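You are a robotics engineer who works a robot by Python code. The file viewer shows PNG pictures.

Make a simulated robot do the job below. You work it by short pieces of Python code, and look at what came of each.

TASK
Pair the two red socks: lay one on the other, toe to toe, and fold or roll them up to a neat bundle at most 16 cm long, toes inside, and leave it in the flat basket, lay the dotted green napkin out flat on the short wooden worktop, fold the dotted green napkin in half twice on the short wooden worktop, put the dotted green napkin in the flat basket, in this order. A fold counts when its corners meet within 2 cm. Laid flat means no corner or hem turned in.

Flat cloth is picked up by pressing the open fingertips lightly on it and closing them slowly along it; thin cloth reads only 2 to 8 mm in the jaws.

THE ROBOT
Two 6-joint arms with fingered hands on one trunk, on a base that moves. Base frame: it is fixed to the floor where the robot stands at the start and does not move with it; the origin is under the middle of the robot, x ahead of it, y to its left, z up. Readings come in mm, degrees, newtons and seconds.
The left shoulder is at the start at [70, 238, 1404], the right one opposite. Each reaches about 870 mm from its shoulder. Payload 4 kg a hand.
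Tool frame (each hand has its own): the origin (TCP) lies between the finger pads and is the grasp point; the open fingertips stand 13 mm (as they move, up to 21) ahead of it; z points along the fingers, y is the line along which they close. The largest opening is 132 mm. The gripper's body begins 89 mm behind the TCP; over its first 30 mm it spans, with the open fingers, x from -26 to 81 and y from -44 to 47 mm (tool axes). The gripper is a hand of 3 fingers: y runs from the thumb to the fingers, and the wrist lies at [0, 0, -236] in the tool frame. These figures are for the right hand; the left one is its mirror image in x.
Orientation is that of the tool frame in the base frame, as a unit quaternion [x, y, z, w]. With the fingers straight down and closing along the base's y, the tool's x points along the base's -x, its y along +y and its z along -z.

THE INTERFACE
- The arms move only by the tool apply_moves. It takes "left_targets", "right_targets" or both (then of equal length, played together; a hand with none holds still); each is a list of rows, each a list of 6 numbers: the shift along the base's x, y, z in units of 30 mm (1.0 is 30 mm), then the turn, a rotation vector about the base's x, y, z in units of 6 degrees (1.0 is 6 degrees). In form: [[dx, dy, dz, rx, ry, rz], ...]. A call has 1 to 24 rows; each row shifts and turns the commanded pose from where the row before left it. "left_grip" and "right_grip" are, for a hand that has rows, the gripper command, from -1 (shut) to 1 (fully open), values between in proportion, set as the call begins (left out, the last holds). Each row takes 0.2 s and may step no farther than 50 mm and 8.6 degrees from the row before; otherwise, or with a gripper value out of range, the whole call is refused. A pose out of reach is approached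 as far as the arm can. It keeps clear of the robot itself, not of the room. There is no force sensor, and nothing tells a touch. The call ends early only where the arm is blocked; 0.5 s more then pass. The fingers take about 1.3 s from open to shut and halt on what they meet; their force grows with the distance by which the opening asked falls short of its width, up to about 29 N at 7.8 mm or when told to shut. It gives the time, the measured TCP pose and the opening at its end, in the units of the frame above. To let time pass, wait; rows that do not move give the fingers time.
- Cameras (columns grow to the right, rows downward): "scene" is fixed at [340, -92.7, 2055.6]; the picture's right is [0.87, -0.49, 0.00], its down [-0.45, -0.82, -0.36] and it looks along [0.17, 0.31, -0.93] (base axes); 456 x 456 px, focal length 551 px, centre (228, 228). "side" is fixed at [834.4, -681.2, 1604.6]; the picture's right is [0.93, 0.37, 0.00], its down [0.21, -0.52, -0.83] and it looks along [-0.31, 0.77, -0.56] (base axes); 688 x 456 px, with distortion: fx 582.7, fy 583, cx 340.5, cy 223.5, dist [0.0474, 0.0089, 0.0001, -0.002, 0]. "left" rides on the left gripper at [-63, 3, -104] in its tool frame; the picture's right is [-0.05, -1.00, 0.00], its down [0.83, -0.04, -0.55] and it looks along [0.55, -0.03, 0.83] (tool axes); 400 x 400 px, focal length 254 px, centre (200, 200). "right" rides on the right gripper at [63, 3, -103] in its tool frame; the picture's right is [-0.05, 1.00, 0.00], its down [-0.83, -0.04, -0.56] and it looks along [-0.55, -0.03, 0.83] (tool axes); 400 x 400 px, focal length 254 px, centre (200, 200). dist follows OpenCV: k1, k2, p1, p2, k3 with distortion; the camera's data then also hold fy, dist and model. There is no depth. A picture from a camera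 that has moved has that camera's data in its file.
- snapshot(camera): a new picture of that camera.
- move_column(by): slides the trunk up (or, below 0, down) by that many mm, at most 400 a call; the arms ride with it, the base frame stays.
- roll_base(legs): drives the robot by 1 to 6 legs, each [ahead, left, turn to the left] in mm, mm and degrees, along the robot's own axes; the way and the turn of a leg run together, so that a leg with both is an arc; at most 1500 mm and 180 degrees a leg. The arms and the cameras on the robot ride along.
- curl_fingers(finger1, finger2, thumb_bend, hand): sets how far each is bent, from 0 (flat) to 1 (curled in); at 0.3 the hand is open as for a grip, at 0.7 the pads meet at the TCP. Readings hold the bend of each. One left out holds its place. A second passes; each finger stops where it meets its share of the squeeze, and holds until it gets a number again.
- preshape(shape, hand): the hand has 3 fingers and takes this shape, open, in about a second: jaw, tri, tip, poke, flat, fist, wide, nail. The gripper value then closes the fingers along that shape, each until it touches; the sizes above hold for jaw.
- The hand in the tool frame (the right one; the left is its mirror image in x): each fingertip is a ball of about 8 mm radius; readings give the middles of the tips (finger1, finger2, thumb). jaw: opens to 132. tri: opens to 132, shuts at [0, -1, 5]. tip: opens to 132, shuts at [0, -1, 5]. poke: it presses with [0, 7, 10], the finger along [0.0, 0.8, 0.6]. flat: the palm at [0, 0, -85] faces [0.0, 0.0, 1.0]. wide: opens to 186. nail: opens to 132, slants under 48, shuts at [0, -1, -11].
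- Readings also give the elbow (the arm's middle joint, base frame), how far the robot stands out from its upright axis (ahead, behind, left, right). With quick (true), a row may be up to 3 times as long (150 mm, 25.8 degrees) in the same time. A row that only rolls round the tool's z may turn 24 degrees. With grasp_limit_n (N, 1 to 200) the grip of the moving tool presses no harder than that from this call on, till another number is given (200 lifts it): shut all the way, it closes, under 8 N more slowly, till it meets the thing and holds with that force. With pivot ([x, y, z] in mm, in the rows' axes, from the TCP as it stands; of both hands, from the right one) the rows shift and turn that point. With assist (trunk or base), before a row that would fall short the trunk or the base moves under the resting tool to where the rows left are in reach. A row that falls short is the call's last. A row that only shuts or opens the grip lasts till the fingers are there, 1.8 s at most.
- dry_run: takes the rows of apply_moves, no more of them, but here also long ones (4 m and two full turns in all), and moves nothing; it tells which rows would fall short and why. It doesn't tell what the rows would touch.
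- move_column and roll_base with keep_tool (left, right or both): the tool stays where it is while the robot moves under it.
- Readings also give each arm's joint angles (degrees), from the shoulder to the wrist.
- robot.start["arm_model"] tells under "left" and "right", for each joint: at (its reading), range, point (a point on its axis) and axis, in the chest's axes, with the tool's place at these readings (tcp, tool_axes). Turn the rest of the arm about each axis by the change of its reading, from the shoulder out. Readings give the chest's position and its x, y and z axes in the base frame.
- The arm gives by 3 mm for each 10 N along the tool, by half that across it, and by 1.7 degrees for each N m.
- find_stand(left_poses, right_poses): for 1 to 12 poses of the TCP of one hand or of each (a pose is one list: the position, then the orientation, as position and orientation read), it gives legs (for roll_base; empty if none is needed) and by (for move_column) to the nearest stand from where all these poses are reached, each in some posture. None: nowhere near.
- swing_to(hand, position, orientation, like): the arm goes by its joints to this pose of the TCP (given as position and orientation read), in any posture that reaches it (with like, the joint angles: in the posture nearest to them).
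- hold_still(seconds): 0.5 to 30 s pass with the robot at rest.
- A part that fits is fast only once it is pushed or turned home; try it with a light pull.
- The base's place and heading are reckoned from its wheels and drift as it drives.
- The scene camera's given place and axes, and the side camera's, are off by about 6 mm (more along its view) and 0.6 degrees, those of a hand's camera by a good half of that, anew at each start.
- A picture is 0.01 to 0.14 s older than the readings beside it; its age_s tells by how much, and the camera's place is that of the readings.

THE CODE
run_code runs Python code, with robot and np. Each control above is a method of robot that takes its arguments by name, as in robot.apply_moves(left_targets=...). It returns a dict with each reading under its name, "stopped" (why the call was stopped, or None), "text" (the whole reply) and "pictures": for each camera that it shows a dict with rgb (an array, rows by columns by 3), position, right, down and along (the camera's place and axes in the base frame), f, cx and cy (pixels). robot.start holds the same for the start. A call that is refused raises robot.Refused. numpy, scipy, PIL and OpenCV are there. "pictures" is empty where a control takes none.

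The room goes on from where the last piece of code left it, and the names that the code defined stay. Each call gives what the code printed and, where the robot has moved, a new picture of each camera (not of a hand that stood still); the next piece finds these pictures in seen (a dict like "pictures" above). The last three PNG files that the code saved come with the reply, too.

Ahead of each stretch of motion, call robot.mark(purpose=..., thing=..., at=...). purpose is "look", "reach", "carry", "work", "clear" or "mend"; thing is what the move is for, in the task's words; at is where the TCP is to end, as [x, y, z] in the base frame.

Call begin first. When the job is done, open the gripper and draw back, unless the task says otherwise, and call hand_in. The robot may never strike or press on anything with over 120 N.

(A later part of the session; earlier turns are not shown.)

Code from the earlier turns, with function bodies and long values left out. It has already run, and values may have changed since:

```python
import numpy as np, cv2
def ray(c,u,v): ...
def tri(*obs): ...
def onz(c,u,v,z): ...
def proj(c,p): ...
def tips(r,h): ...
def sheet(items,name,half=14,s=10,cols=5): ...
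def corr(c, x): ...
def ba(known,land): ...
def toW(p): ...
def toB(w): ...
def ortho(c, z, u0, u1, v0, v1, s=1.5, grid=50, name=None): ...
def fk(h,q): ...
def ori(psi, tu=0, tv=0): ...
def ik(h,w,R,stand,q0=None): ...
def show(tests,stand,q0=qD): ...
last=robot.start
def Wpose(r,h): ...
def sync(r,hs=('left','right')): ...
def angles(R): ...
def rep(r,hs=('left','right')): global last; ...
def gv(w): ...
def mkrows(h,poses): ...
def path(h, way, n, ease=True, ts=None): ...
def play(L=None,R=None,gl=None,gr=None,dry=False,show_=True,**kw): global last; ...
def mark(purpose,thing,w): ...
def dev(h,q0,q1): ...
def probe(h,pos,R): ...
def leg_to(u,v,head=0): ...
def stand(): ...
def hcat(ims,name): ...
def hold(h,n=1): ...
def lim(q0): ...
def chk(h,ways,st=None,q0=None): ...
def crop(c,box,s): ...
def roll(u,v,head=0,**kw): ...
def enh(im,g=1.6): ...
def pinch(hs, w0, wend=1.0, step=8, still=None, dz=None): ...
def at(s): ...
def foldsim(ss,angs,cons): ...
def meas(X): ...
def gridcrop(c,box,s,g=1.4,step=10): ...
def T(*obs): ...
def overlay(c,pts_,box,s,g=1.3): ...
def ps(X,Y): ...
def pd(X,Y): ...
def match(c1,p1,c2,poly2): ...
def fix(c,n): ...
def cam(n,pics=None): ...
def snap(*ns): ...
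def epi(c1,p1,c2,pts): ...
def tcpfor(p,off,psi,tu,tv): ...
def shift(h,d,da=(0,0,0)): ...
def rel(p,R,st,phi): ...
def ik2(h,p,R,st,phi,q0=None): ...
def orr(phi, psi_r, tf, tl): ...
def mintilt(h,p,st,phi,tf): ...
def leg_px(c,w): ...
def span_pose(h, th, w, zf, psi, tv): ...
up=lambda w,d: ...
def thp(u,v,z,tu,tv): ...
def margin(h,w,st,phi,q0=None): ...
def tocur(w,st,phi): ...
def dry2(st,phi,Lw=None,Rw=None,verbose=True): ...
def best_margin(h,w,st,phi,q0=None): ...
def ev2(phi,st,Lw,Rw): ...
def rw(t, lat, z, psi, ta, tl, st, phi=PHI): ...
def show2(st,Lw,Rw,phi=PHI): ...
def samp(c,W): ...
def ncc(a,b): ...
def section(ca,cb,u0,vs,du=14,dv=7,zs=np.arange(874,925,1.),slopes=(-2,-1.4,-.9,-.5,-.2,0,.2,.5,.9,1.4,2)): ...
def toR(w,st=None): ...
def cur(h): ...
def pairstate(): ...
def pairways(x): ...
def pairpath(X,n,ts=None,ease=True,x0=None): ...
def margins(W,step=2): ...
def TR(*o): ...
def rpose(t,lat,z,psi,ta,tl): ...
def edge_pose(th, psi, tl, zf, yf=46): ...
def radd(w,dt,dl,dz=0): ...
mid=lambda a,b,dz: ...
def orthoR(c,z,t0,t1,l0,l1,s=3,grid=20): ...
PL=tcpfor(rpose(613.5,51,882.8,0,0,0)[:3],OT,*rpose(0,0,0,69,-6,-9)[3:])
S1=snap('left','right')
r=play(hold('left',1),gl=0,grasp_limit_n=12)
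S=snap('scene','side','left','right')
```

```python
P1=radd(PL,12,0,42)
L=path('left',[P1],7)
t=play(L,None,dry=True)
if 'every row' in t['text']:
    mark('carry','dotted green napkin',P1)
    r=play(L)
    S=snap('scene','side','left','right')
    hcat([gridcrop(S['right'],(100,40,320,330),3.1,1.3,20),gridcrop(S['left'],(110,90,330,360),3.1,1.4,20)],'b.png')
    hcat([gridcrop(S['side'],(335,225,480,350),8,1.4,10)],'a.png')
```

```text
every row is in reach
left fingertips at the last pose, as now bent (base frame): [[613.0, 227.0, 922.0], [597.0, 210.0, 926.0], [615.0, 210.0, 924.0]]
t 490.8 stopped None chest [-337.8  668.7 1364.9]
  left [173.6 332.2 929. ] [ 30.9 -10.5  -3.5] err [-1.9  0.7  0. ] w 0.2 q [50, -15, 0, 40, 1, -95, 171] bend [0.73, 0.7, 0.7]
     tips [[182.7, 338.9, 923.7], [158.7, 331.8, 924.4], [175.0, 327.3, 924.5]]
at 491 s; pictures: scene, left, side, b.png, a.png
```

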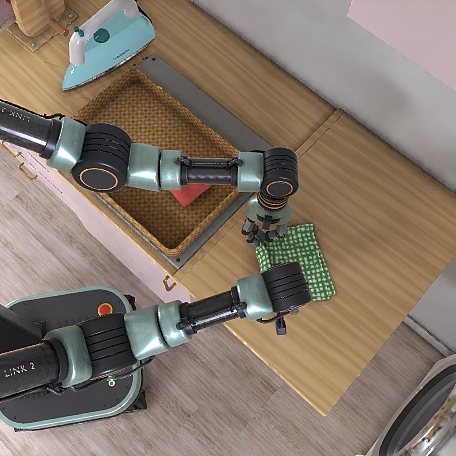

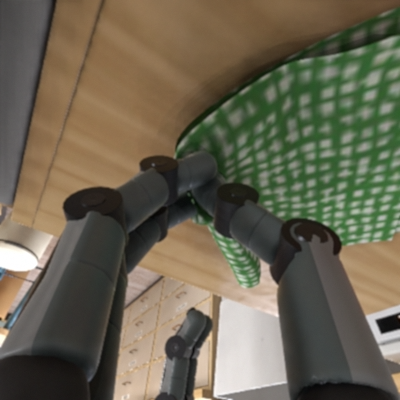

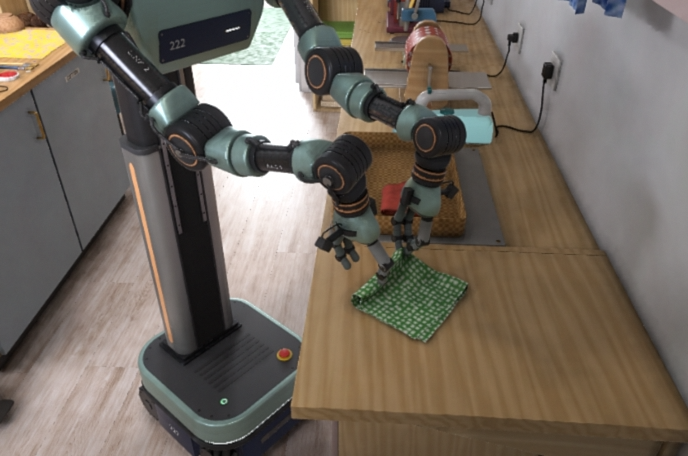

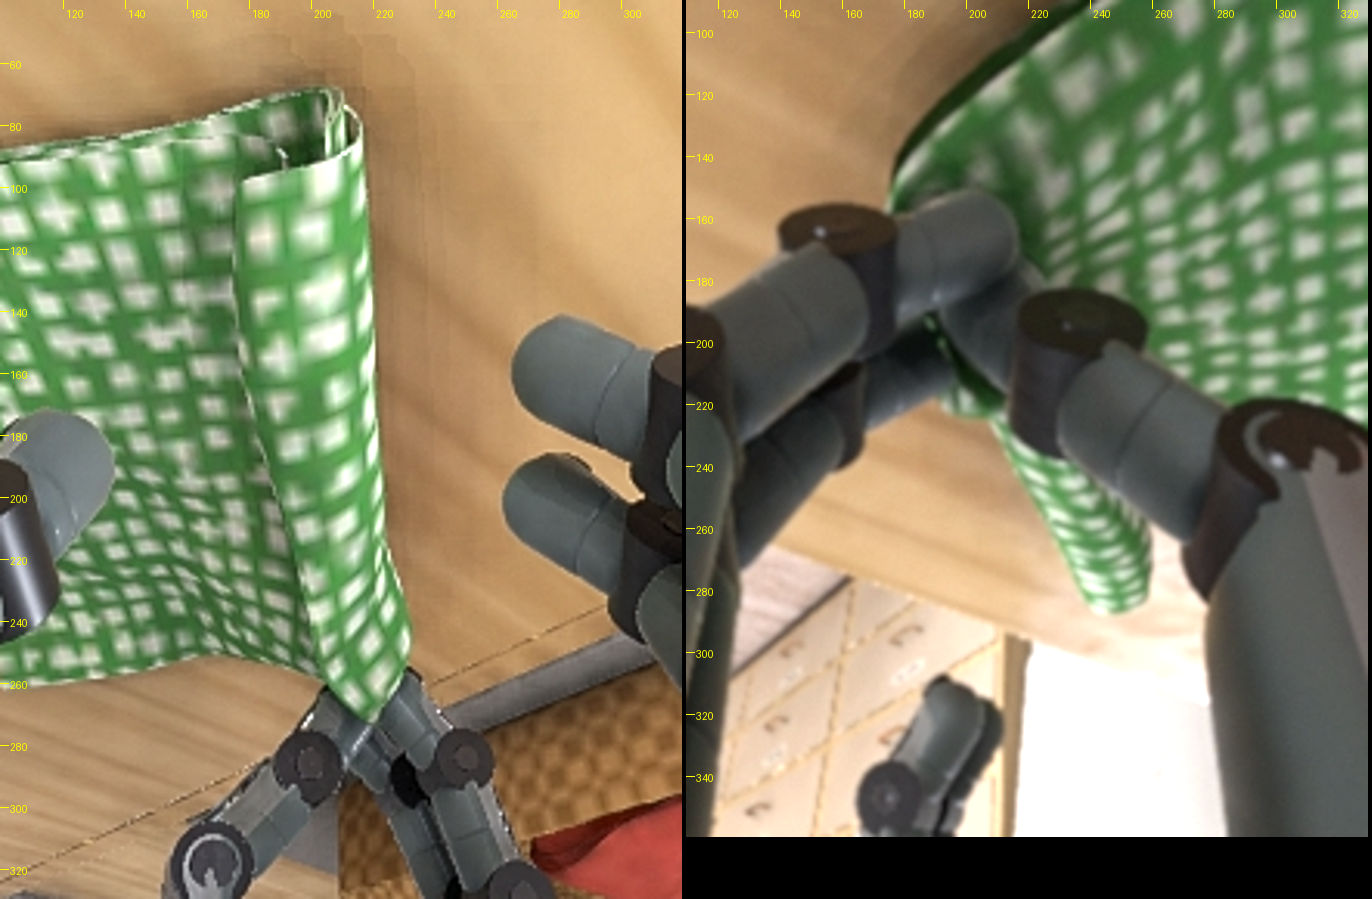

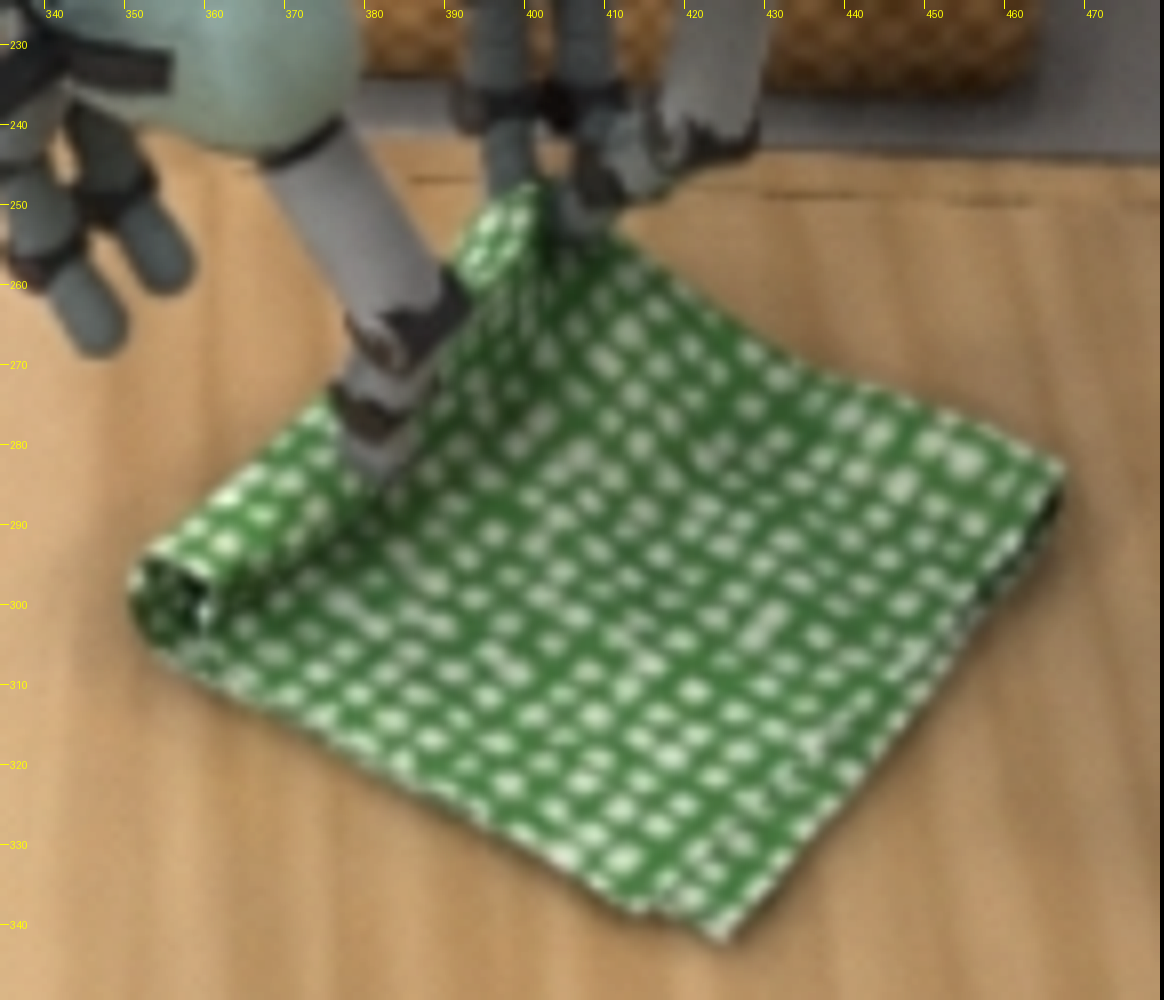

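```python
hcat([gridcrop(S['right'],(150,55,235,150),8,1.4,10),gridcrop(S['side'],(345,280,380,320),19,1.7,5)],'b.png')
def ray_line(ca,px,cb,zs=(876,885,895,905,915)):
    return [(z,toR((*toW(onz(ca,*px,z)),0,0,0))[:2].round(1).tolist(),proj(cb,onz(ca,*px,z))[0].round(1).tolist()) for z in zs]
for px in[(178,98),(196,94),(213,89),(217,81),(207,68),(191,89),(170,84)]:
    print(px);[print('   ',x) for x in ray_line(S['right'],px,S['side'])]
```

```text
(178, 98)
    (876, [626.8, -77.7], [366.5, 306.7])
    (885, [625.5, -81.8], [364.6, 303.9])
    (895, [624.1, -86.5], [362.5, 300.7])
    (905, [622.7, -91.1], [360.4, 297.4])
    (915, [621.3, -95.7], [358.2, 294.1])
(196, 94)
    (876, [614.5, -78.8], [361.0, 304.0])
    (885, [613.9, -82.9], [359.4, 301.3])
    (895, [613.3, -87.5], [357.6, 298.3])
    (905, [612.6, -92.1], [355.8, 295.2])
    (915, [611.9, -96.6], [353.9, 292.1])
(213, 89)
    (876, [603.1, -80.7], [355.7, 301.8])
    (885, [603.2, -84.7], [354.4, 299.2])
    (895, [603.2, -89.2], [352.9, 296.3])
    (905, [603.2, -93.6], [351.3, 293.3])
    (915, [603.2, -98.1], [349.8, 290.4])
(217, 81)
    (876, [600.2, -85.5], [352.9, 302.3])
    (885, [600.4, -89.2], [351.7, 299.7])
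    (895, [600.6, -93.4], [350.3, 296.8])
    (905, [600.8, -97.5], [348.9, 293.8])
    (915, [601.0, -101.7], [347.5, 290.8])
(207, 68)
    (876, [605.7, -94.0], [352.1, 306.0])
    (885, [605.6, -97.3], [350.9, 303.2])
    (895, [605.4, -100.9], [349.6, 300.0])
    (905, [605.3, -104.6], [348.2, 296.8])
    (915, [605.2, -108.2], [346.9, 293.6])
(191, 89)
    (876, [617.3, -82.5], [360.9, 305.7])
    (885, [616.6, -86.4], [359.3, 302.9])
    (895, [615.7, -90.8], [357.5, 299.8])
    (905, [614.9, -95.1], [355.6, 296.6])
    (915, [614.0, -99.5], [353.8, 293.4])
(170, 84)
    (876, [630.1, -87.4], [364.5, 310.2])
    (885, [628.7, -91.0], [362.7, 307.2])
    (895, [627.1, -95.1], [360.7, 303.8])
    (905, [625.5, -99.1], [358.6, 300.3])
    (915, [623.8, -103.2], [356.6, 296.8])
at 491 s; pictures: b.png
```

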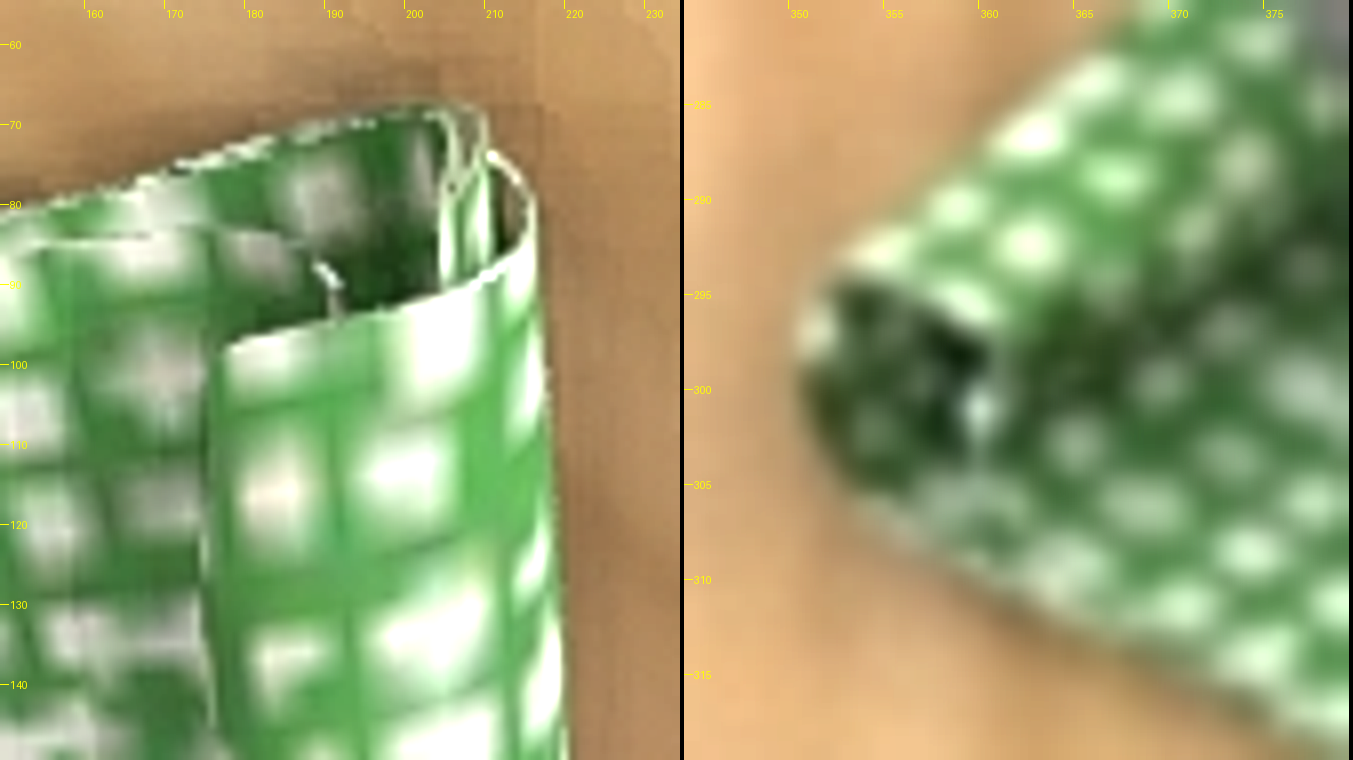

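```python
for a,b in[((205,98),(355.5,292.5)),((201,115),(359,290.5)),((203,135),(362.5,287)),((184,100),(359.5,295.5)),((183,117),(362.7,292.5)),((185,137),(367,289)),((187,157),(370.5,285))]:
    print(a,TR((S['right'],*a),(S['side'],*b))[::2])
print('left cam roll end',[toR((*toW(onz(S['left'],*px,z)),0,0,0))[:3].round(1).tolist() for px,z in(((240,285),899),((258,282),904))])
hcat([gridcrop(S['right'],(150,55,245,280),4.2,1.4,10),gridcrop(S['left'],(180,190,280,300),8,1.3,10)],'b.png')
hcat([gridcrop(S['scene'],(238,215,345,310),9,1.1,10)],'c.png')
```

```text
(205, 98) (array([608.3, -89.1, 906.5]), [0.9, 0.9])
(201, 115) (array([611.2, -81.5, 908.6]), [0.0, 0.0])
(203, 135) (array([611.2, -70.8, 910.9]), [0.8, 0.8])
(184, 100) (array([619.5, -90.2, 906.9]), [0.3, 0.3])
(183, 117) (array([621.1, -82.7, 910.5]), [0.1, 0.1])
(185, 137) (array([621.9, -71.2, 912.1]), [0.4, 0.4])
(187, 157) (array([622.2, -60.9, 916.3]), [1.4, 1.4])
left cam roll end [[604.3, -104.3, 899.0], [623.3, -92.8, 904.0]]
at 491 s; pictures: b.png, c.png
```

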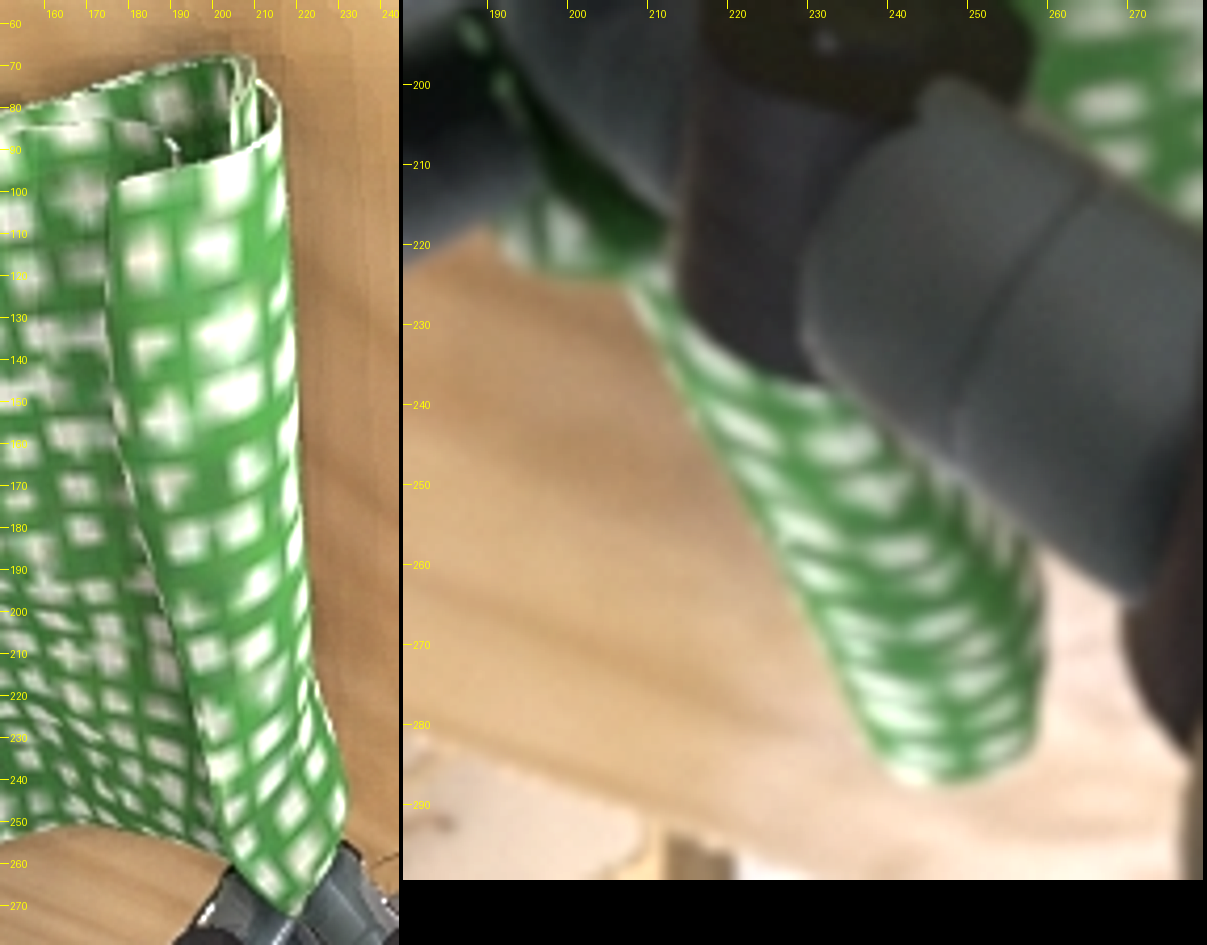

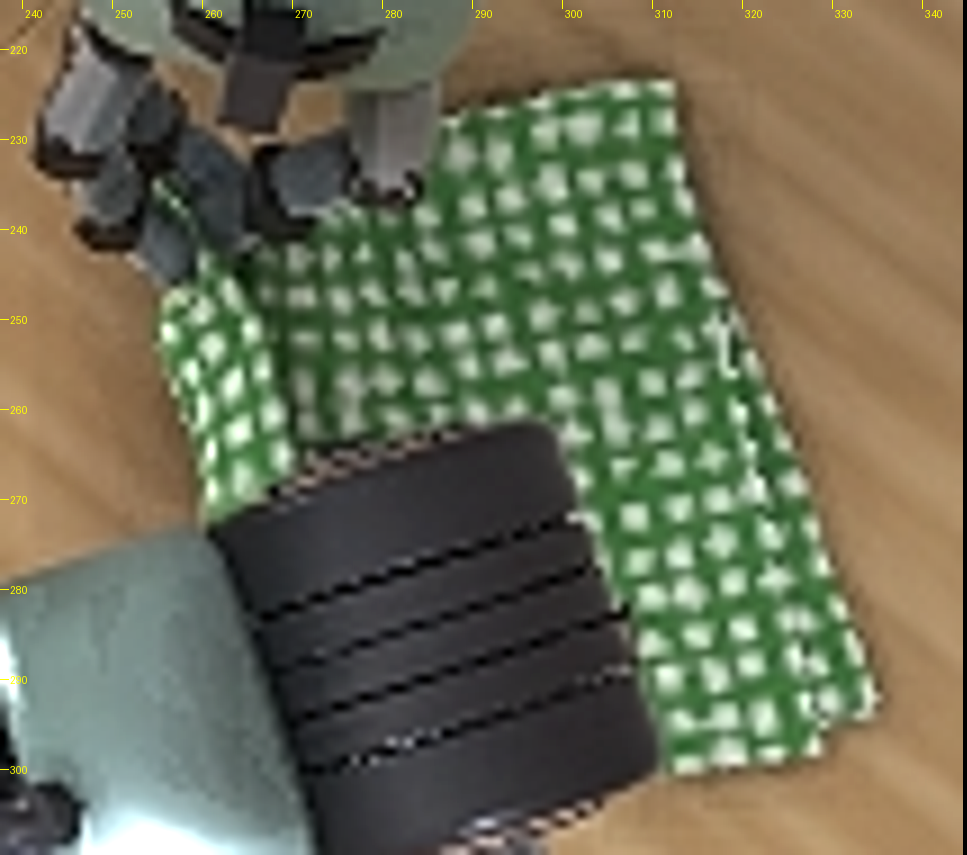

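```python
for ta,tl in((15,20),(17,21),(19,23)):
    P=rpose(612,-66,899,86,ta,tl);Rr=ori(*P[3:])
    print(ta,tl,[toR((*(np.array(P[:3])+Rr.apply(o)),0,0,0))[:3].round(1).tolist() for o in([12,23,4.7],[-12,23,4.7],[0,-24,4])])
    margins([(P1,up(P,30)),(P1,P)],1)
    t=play(None,path('right',[up(P,35),P],6),dry=True)
```

```text
15 20 [[590.7, -73.1, 885.2], [591.3, -50.6, 893.7], [636.3, -67.3, 900.9]]
929 [54, -14, 0, 32, 2, -91, 171] 0.0 3.9 [27, -12, 0, 75, 8, -86, -171] 0.0 -0.4
929 [54, -14, 0, 32, 2, -91, 171] 0.0 3.9 [27, -12, 0, 70, 8, -81, -172] 0.7 0.0
right hand would fall short: row 3, 4 (row 3: the arm would meet the robot's body; short by 5.0 mm and 3.0 degrees; the last pose is in reach with the trunk moved by -200.0 mm; with assist the robot looks for a place from which the rows are in reach)
right fingertips at the last pose, as now bent (base frame): [[531.0, 113.0, 881.0], [539.0, 133.0, 890.0], [601.0, 89.0, 904.0]]
17 21 [[591.2, -72.8, 884.4], [591.5, -50.5, 893.3], [636.2, -67.4, 901.7]]
929 [54, -14, 0, 32, 2, -91, 171] 0.0 3.9 [26, -12, 0, 77, 9, -85, -172] 0.0 -0.8
929 [54, -14, 0, 32, 2, -91, 171] 0.0 3.9 [25, -12, 0, 72, 9, -80, -172] 2.9 -0.5
right hand would fall short: row 3, 4 (row 3: the arm would meet the robot's body; short by 6.0 mm and 4.0 degrees; no clear posture reaches the last pose from here; it does with the base 71.0 mm ahead and 71.0 to the left; it does with the tool turned by [-5.0, 14.0, 1.0] degrees about the base axes; with assist the robot looks for a place from which the rows are in reach)
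right fingertips at the last pose, as now bent (base frame): [[532.0, 113.0, 880.0], [540.0, 134.0, 889.0], [601.0, 89.0, 906.0]]
19 23 [[591.7, -72.2, 883.4], [591.7, -50.2, 893.1], [636.1, -67.6, 902.5]]
929 [54, -14, 0, 32, 2, -91, 171] 0.0 3.9 [24, -11, 0, 79, 11, -83, -172] 1.9 -0.8
929 [54, -14, 0, 32, 2, -91, 171] 0.0 3.9 [24, -11, 0, 74, 11, -78, -172] 6.0 -0.7
right hand would fall short: row 3, 4 (row 3: the arm would meet the robot's body; short by 5.0 mm and 4.0 degrees; the last pose is in reach with the trunk moved by 100.0 mm; with assist the robot looks for a place from which the rows are in reach)
right fingertips at the last pose, as now bent (base frame): [[533.0, 113.0, 878.0], [540.0, 134.0, 888.0], [601.0, 88.0, 907.0]]
at 492 s; pictures: scene, side
```

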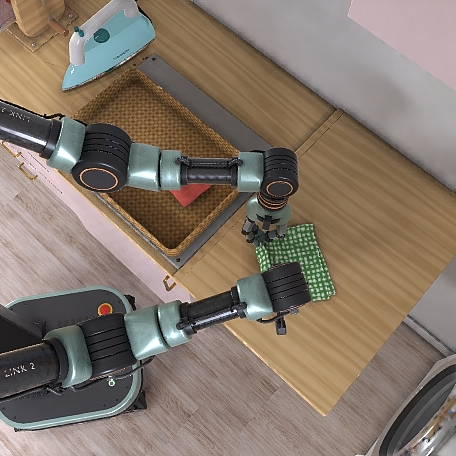

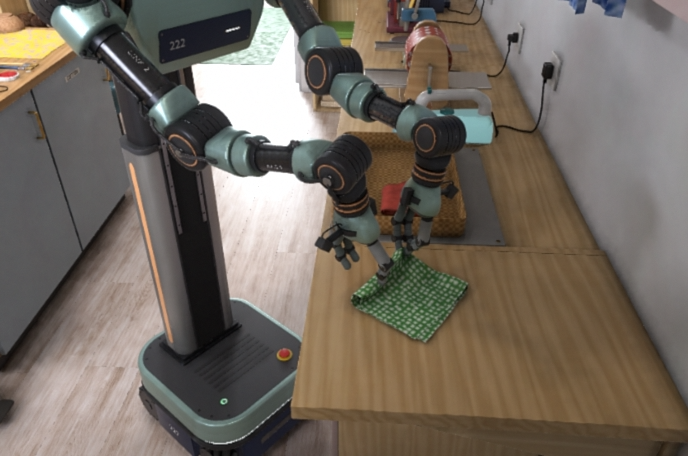

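```python
PR=rpose(619,-66,896,86,10,19);Rr=ori(*PR[3:])
print([toR((*(np.array(PR[:3])+Rr.apply(o)),0,0,0))[:3].round(1).tolist() for o in([12,32,4.7],[-12,32,4.7],[0,-33,4])])
margins([(P1,up(PR,30)),(P1,PR)],1)
R=path('right',[radd(PR,-1,-3,30),PR],7)
t=play(None,R,dry=True)
if 'every row' in t['text']:
    mark('reach','dotted green napkin',PR)
    r=play(None,R,gr=48)
    print([toR((*p,0,0,0))[:3].round(1).tolist() for p in toW(tips(last,'right'))])
    S=snap('scene','side','left','right')
    hcat([gridcrop(S['right'],(100,80,320,330),3.1,1.3,20),gridcrop(S['left'],(170,190,320,330),4.5,1.3,20)],'b.png')
```

```text
[[587.8, -72.7, 882.9], [588.8, -50.1, 890.9], [652.2, -67.8, 897.2]]
929 [54, -14, 0, 32, 2, -91, 171] 0.0 3.9 [33, -12, 0, 66, 8, -88, -170] 0.0 2.0
929 [54, -14, 0, 32, 2, -91, 171] 0.0 3.9 [33, -11, 0, 62, 9, -83, -171] 0.0 2.5
every row is in reach
right fingertips at the last pose, as now bent (base frame): [[536.0, 110.0, 881.0], [545.0, 131.0, 889.0], [608.0, 87.0, 898.0]]
t 493.4 stopped None chest [-337.9  668.8 1364.9]
  right [100.2 237.8 894.8] [48.  19.4  8.7] err [-1.6  2.  -1.2] w 47.7 q [31, -12, 0, 65, 8, -85, -171] bend [0.55, 0.56, 0.56]
     tips [[71.6, 251.6, 881.6], [86.4, 269.8, 888.7], [124.8, 215.4, 896.5]]
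[[585.6, -72.2, 881.6], [585.9, -48.8, 888.7], [649.7, -67.7, 896.5]]
at 493 s; pictures: scene, right, side, b.png
```

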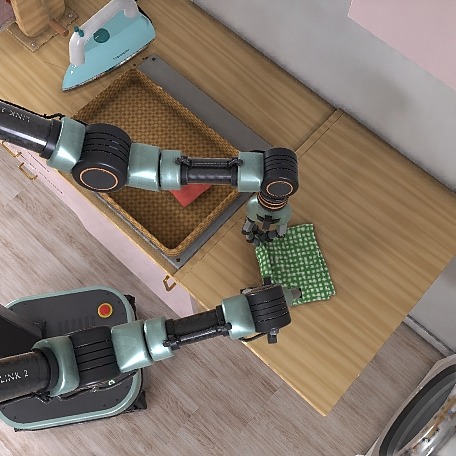

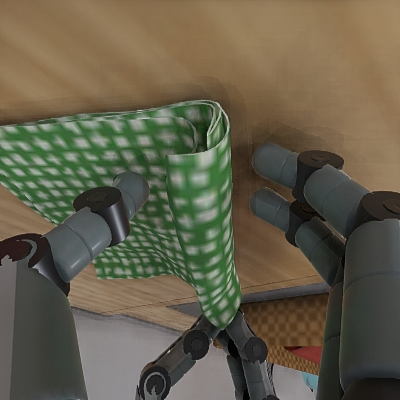

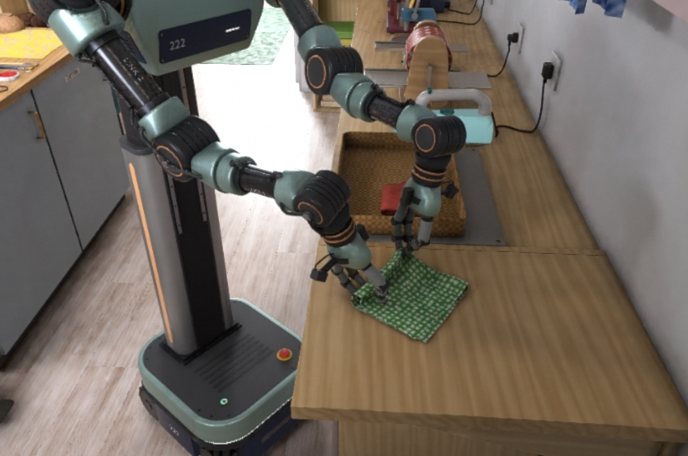

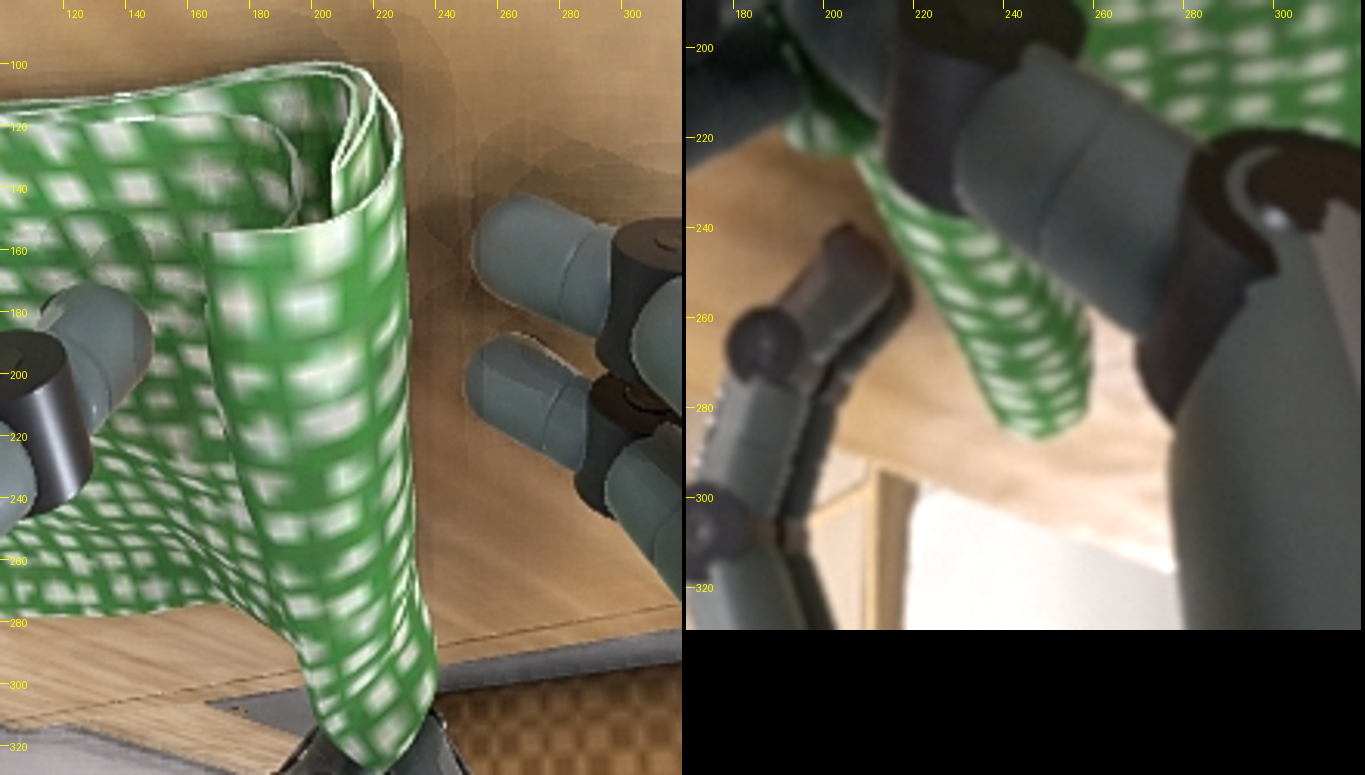

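```python
mark('work','dotted green napkin',radd(PR,3,0,8))
def rp(w): return (np.array(w[:3],float),ori(*w[3:]))
r=play(None,[rp(radd(PR,6,0,0.5))],gr=40,show_=False);print(r['right_grip_width'])
r=play(None,[rp(radd(PR,6,0,4.5))],gr=31,show_=False);print(r['right_grip_width'])
r=play(None,[rp(radd(PR,5.5,0,8.5))],gr=23)
print([toR((*p,0,0,0))[:3].round(1).tolist() for p in toW(tips(last,'right'))])
S=snap('scene','side','left','right')
hcat([gridcrop(S['right'],(100,80,320,330),3.1,1.3,20),gridcrop(S['left'],(170,190,320,330),4.5,1.3,20)],'b.png')
hcat([gridcrop(S['side'],(335,225,480,350),8,1.4,10)],'a.png')
```

```text
39.2
30.3
t 495.6 stopped None chest [-338.   668.9 1364.9]
  right [108.  237.2 903.9] [48.  19.4  8.6] err [ 1.8  4.8 -0.6] w 23.0 q [32, -12, 0, 65, 8, -86, -171] bend [0.64, 0.64, 0.63]
     tips [[89.5, 241.4, 892.4], [103.8, 259.4, 899.9], [123.7, 225.0, 903.3]]
[[605.9, -69.2, 892.4], [606.0, -46.2, 899.9], [642.9, -60.9, 903.3]]
at 496 s; pictures: scene, right, side, b.png, a.png
```

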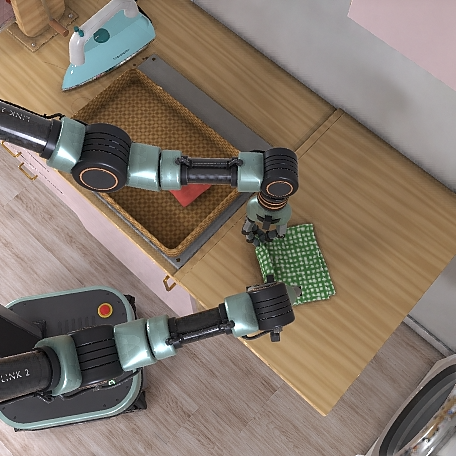

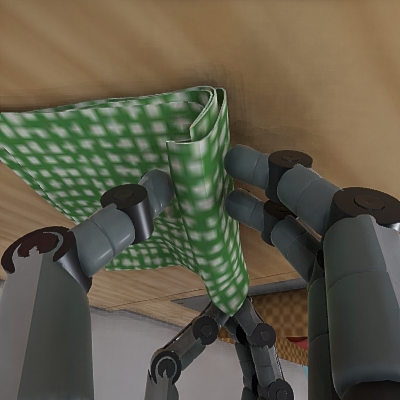

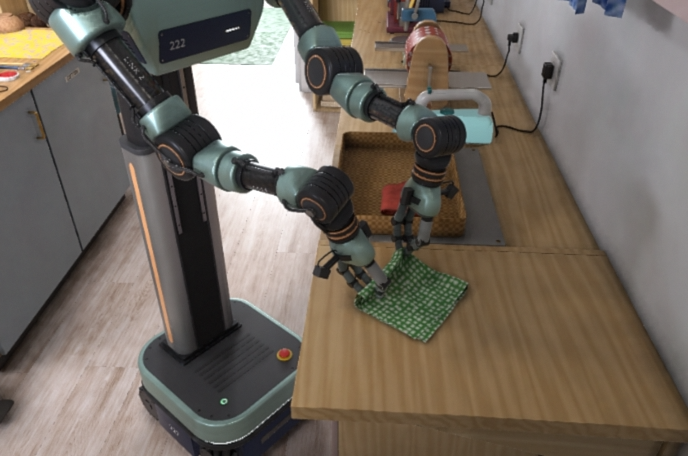

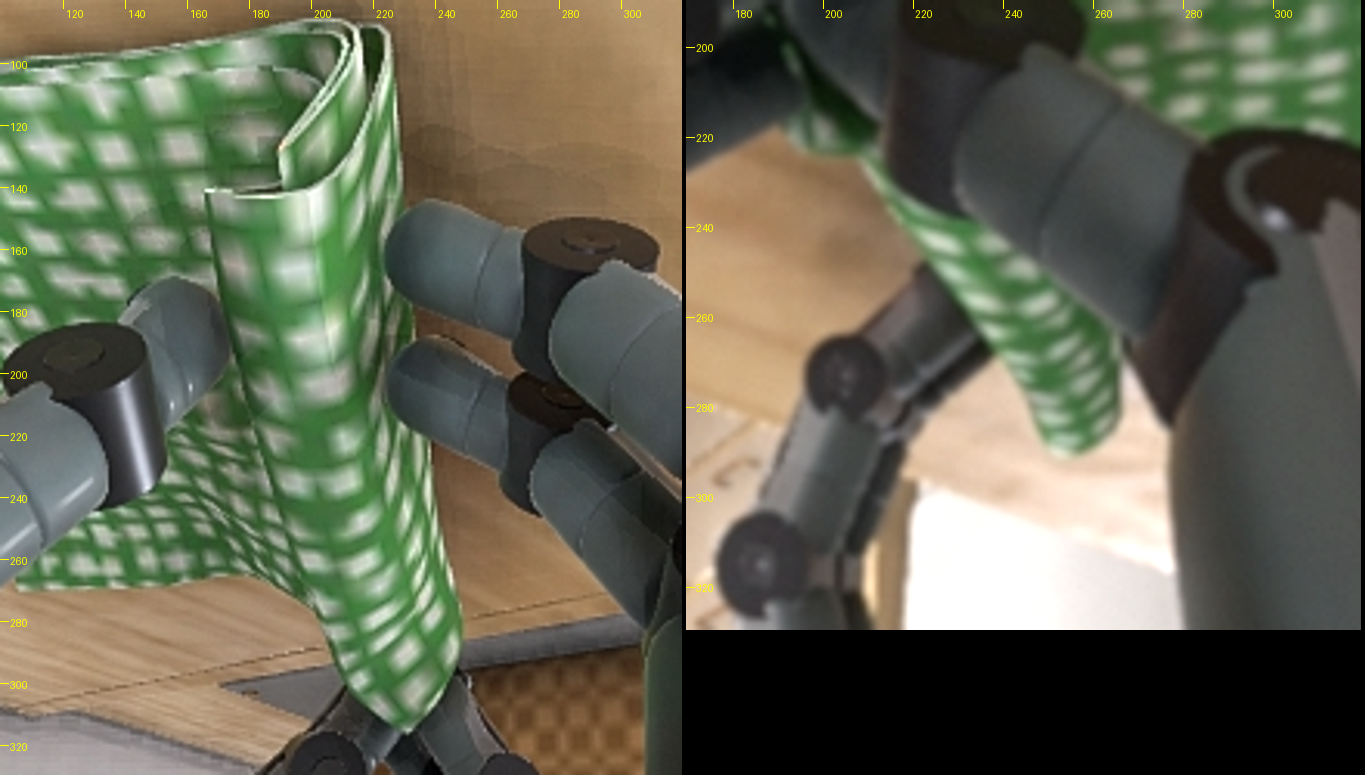

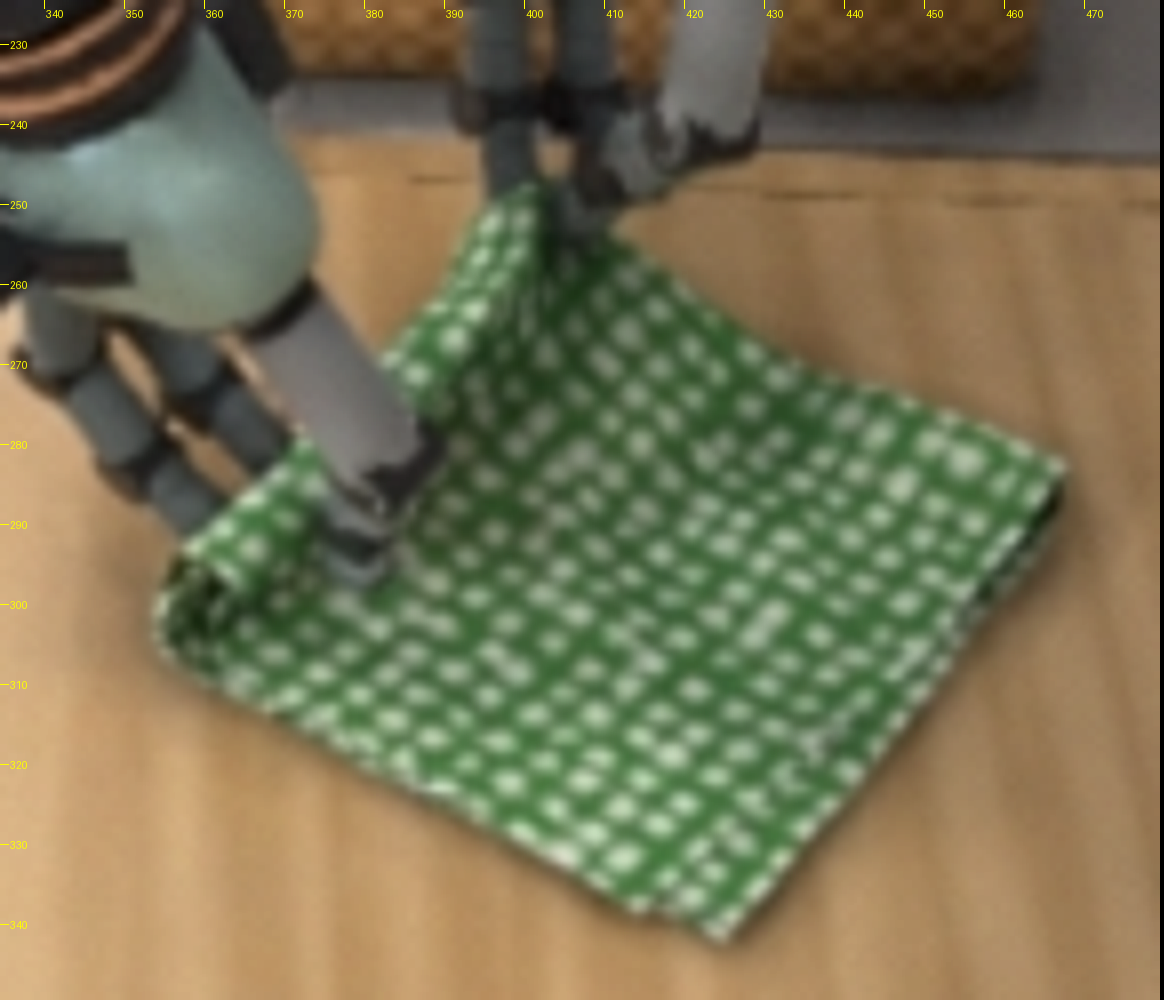

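```python
r=pinch(['right'],23,8,step=7.6,still={'right':0.4})
S1=snap('right')
r=play(None,hold('right',1),gr=0,grasp_limit_n=12)
print([toR((*p,0,0,0))[:3].round(1).tolist() for p in toW(tips(last,'right'))])
S=snap('scene','side','left','right')
hcat([gridcrop(S1['right'],(130,70,290,330),3,1.3,20),gridcrop(S['right'],(130,70,290,330),3,1.3,20),gridcrop(S['left'],(190,200,290,330),4,1.3,20)],'b.png')
hcat([gridcrop(S['side'],(335,225,480,350),8,1.4,10)],'a.png')
```

```text
15.5 [(15.8, 905.3)]
8.0 [(10.2, 905.0)]
t 497.2 stopped None chest [-338.   668.9 1364.9]
  right [105.3 237.1 905. ] [48.  19.4  8.6] err [1.4 2.6 0.5] w 10.2 q [32, -12, 0, 66, 8, -86, -171] bend [0.7, 0.71, 0.68]
     tips [[92.1, 235.3, 897.3], [107.7, 251.5, 905.0], [111.7, 231.4, 905.4]]
t 498.1 stopped None chest [-338.   668.8 1364.9]
  right [105.2 237.2 904.8] [48.  19.4  8.7] err [1.3 2.7 0.3] w 6.9 q [32, -12, 0, 66, 8, -86, -171] bend [0.7, 0.7, 0.69]
     tips [[92.8, 234.9, 895.6], [108.0, 252.9, 903.6], [112.2, 231.8, 903.6]]
[[612.5, -72.2, 895.6], [613.3, -48.7, 903.6], [629.7, -62.7, 903.6]]
at 498 s; pictures: scene, right, side, b.png, a.png
```

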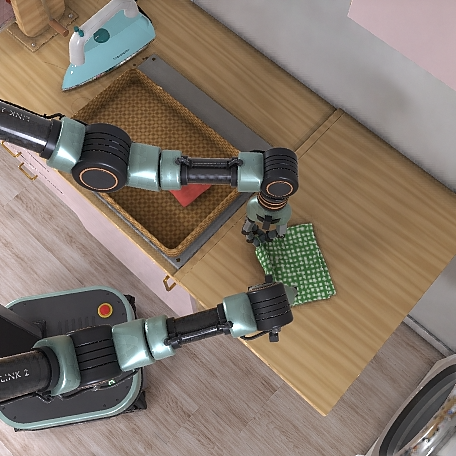

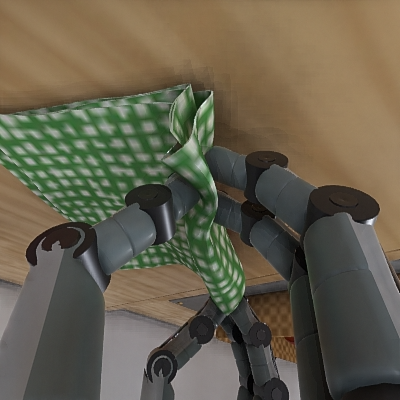

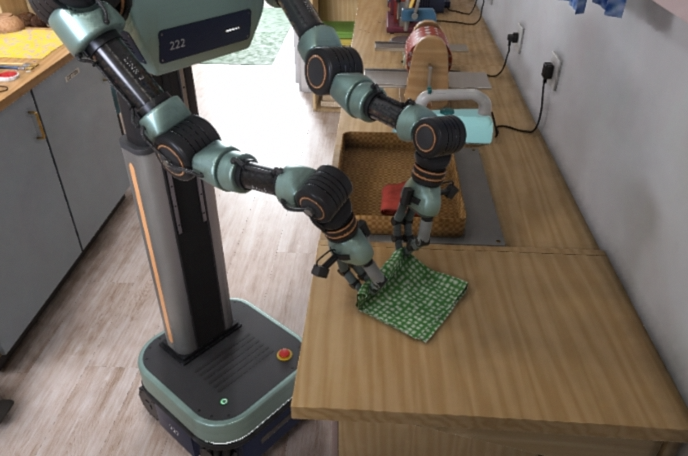

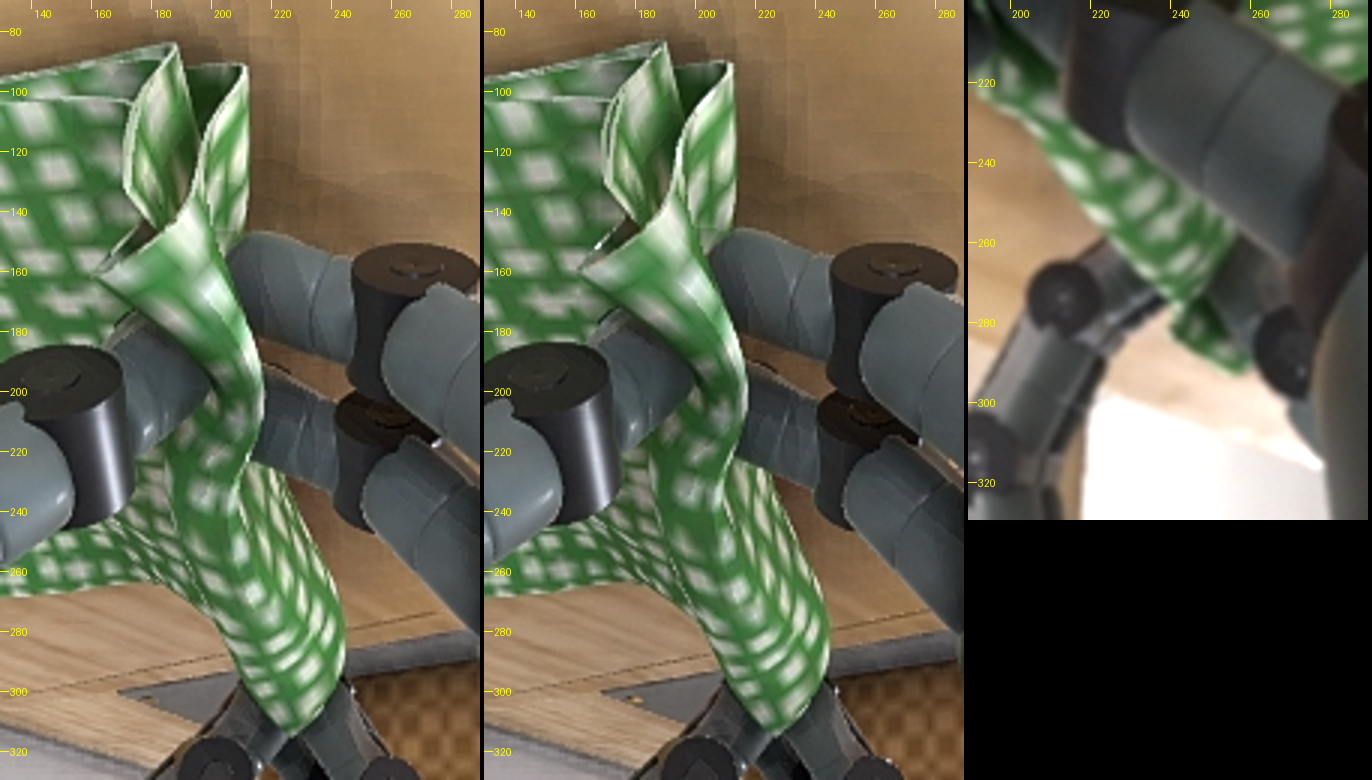

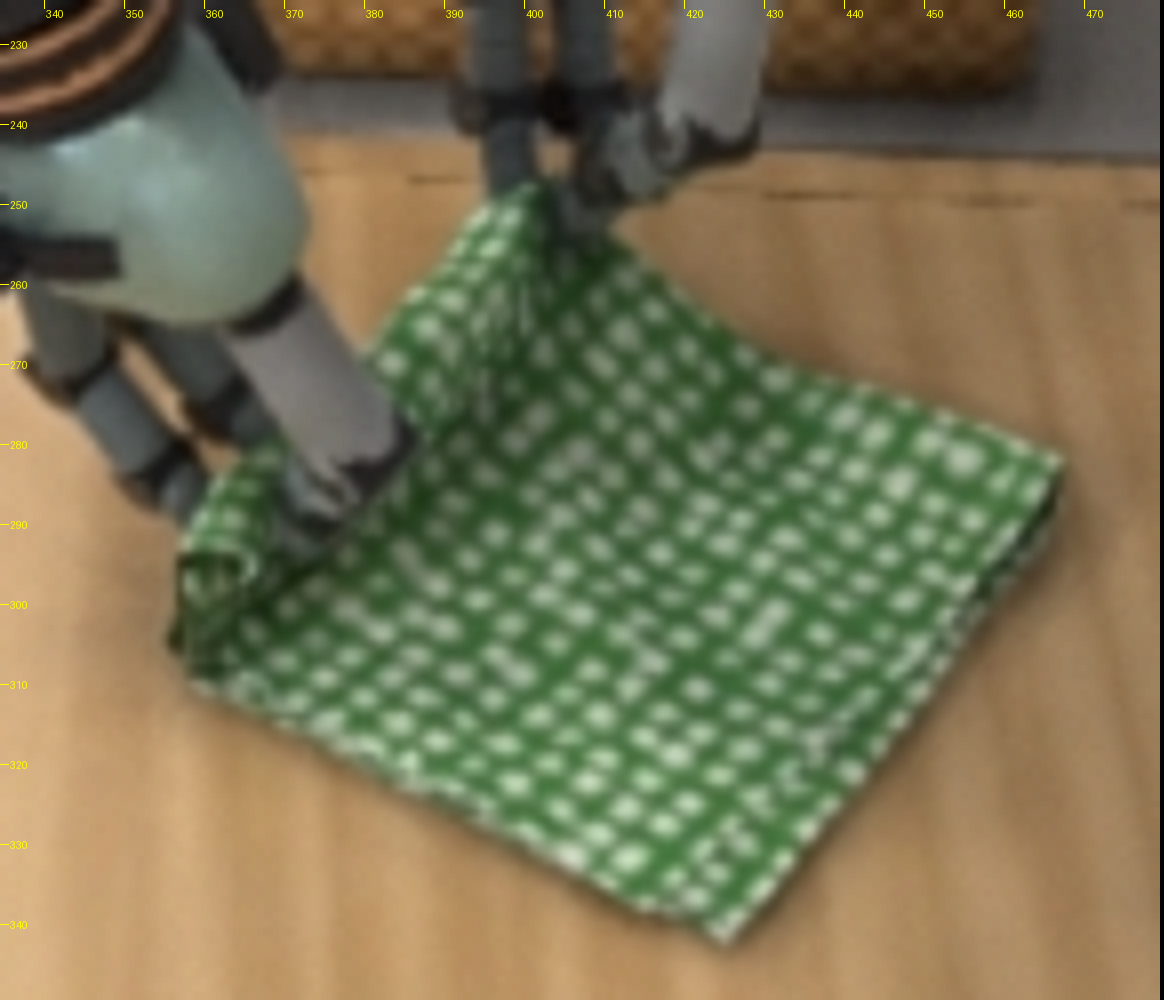

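```python
c_=toR(cur('right'));print(c_.round(1),toR(cur('left')).round(1))
P2=rpose(632,-67,940,86,9,18)
R=path('right',[P2],6)
t=play(None,R,dry=True)
if 'every row' in t['text']:
    mark('carry','dotted green napkin',P2)
    r=play(None,R)
    S=snap('scene','side','left','right')
    hcat([gridcrop(S['right'],(100,40,320,350),2.9,1.3,20),gridcrop(S['left'],(130,90,330,350),3.4,1.4,20)],'b.png')
    hcat([gridcrop(S['side'],(335,225,480,350),8,1.4,10)],'a.png')
```

```text
[621.5 -65.7 904.5  86.   10.   19. ] [617.7  54.7 929.   69.   -6.   -9. ]
every row is in reach
right fingertips at the last pose, as now bent (base frame): [[573.0, 92.0, 931.0], [583.0, 112.0, 939.0], [592.0, 94.0, 939.0]]
t 499.7 stopped None chest [-337.9  668.9 1364.9]
  right [110.5 228.9 938.1] [47.8 18.1  8.4] err [-0.9  1.9 -1.9] w 5.8 q [35, -12, 0, 67, 7, -91, -169] bend [0.7, 0.7, 0.69]
     tips [[97.9, 226.6, 929.2], [113.1, 244.0, 937.5], [117.4, 223.5, 936.8]]
at 500 s; pictures: scene, right, side, b.png, a.png
```

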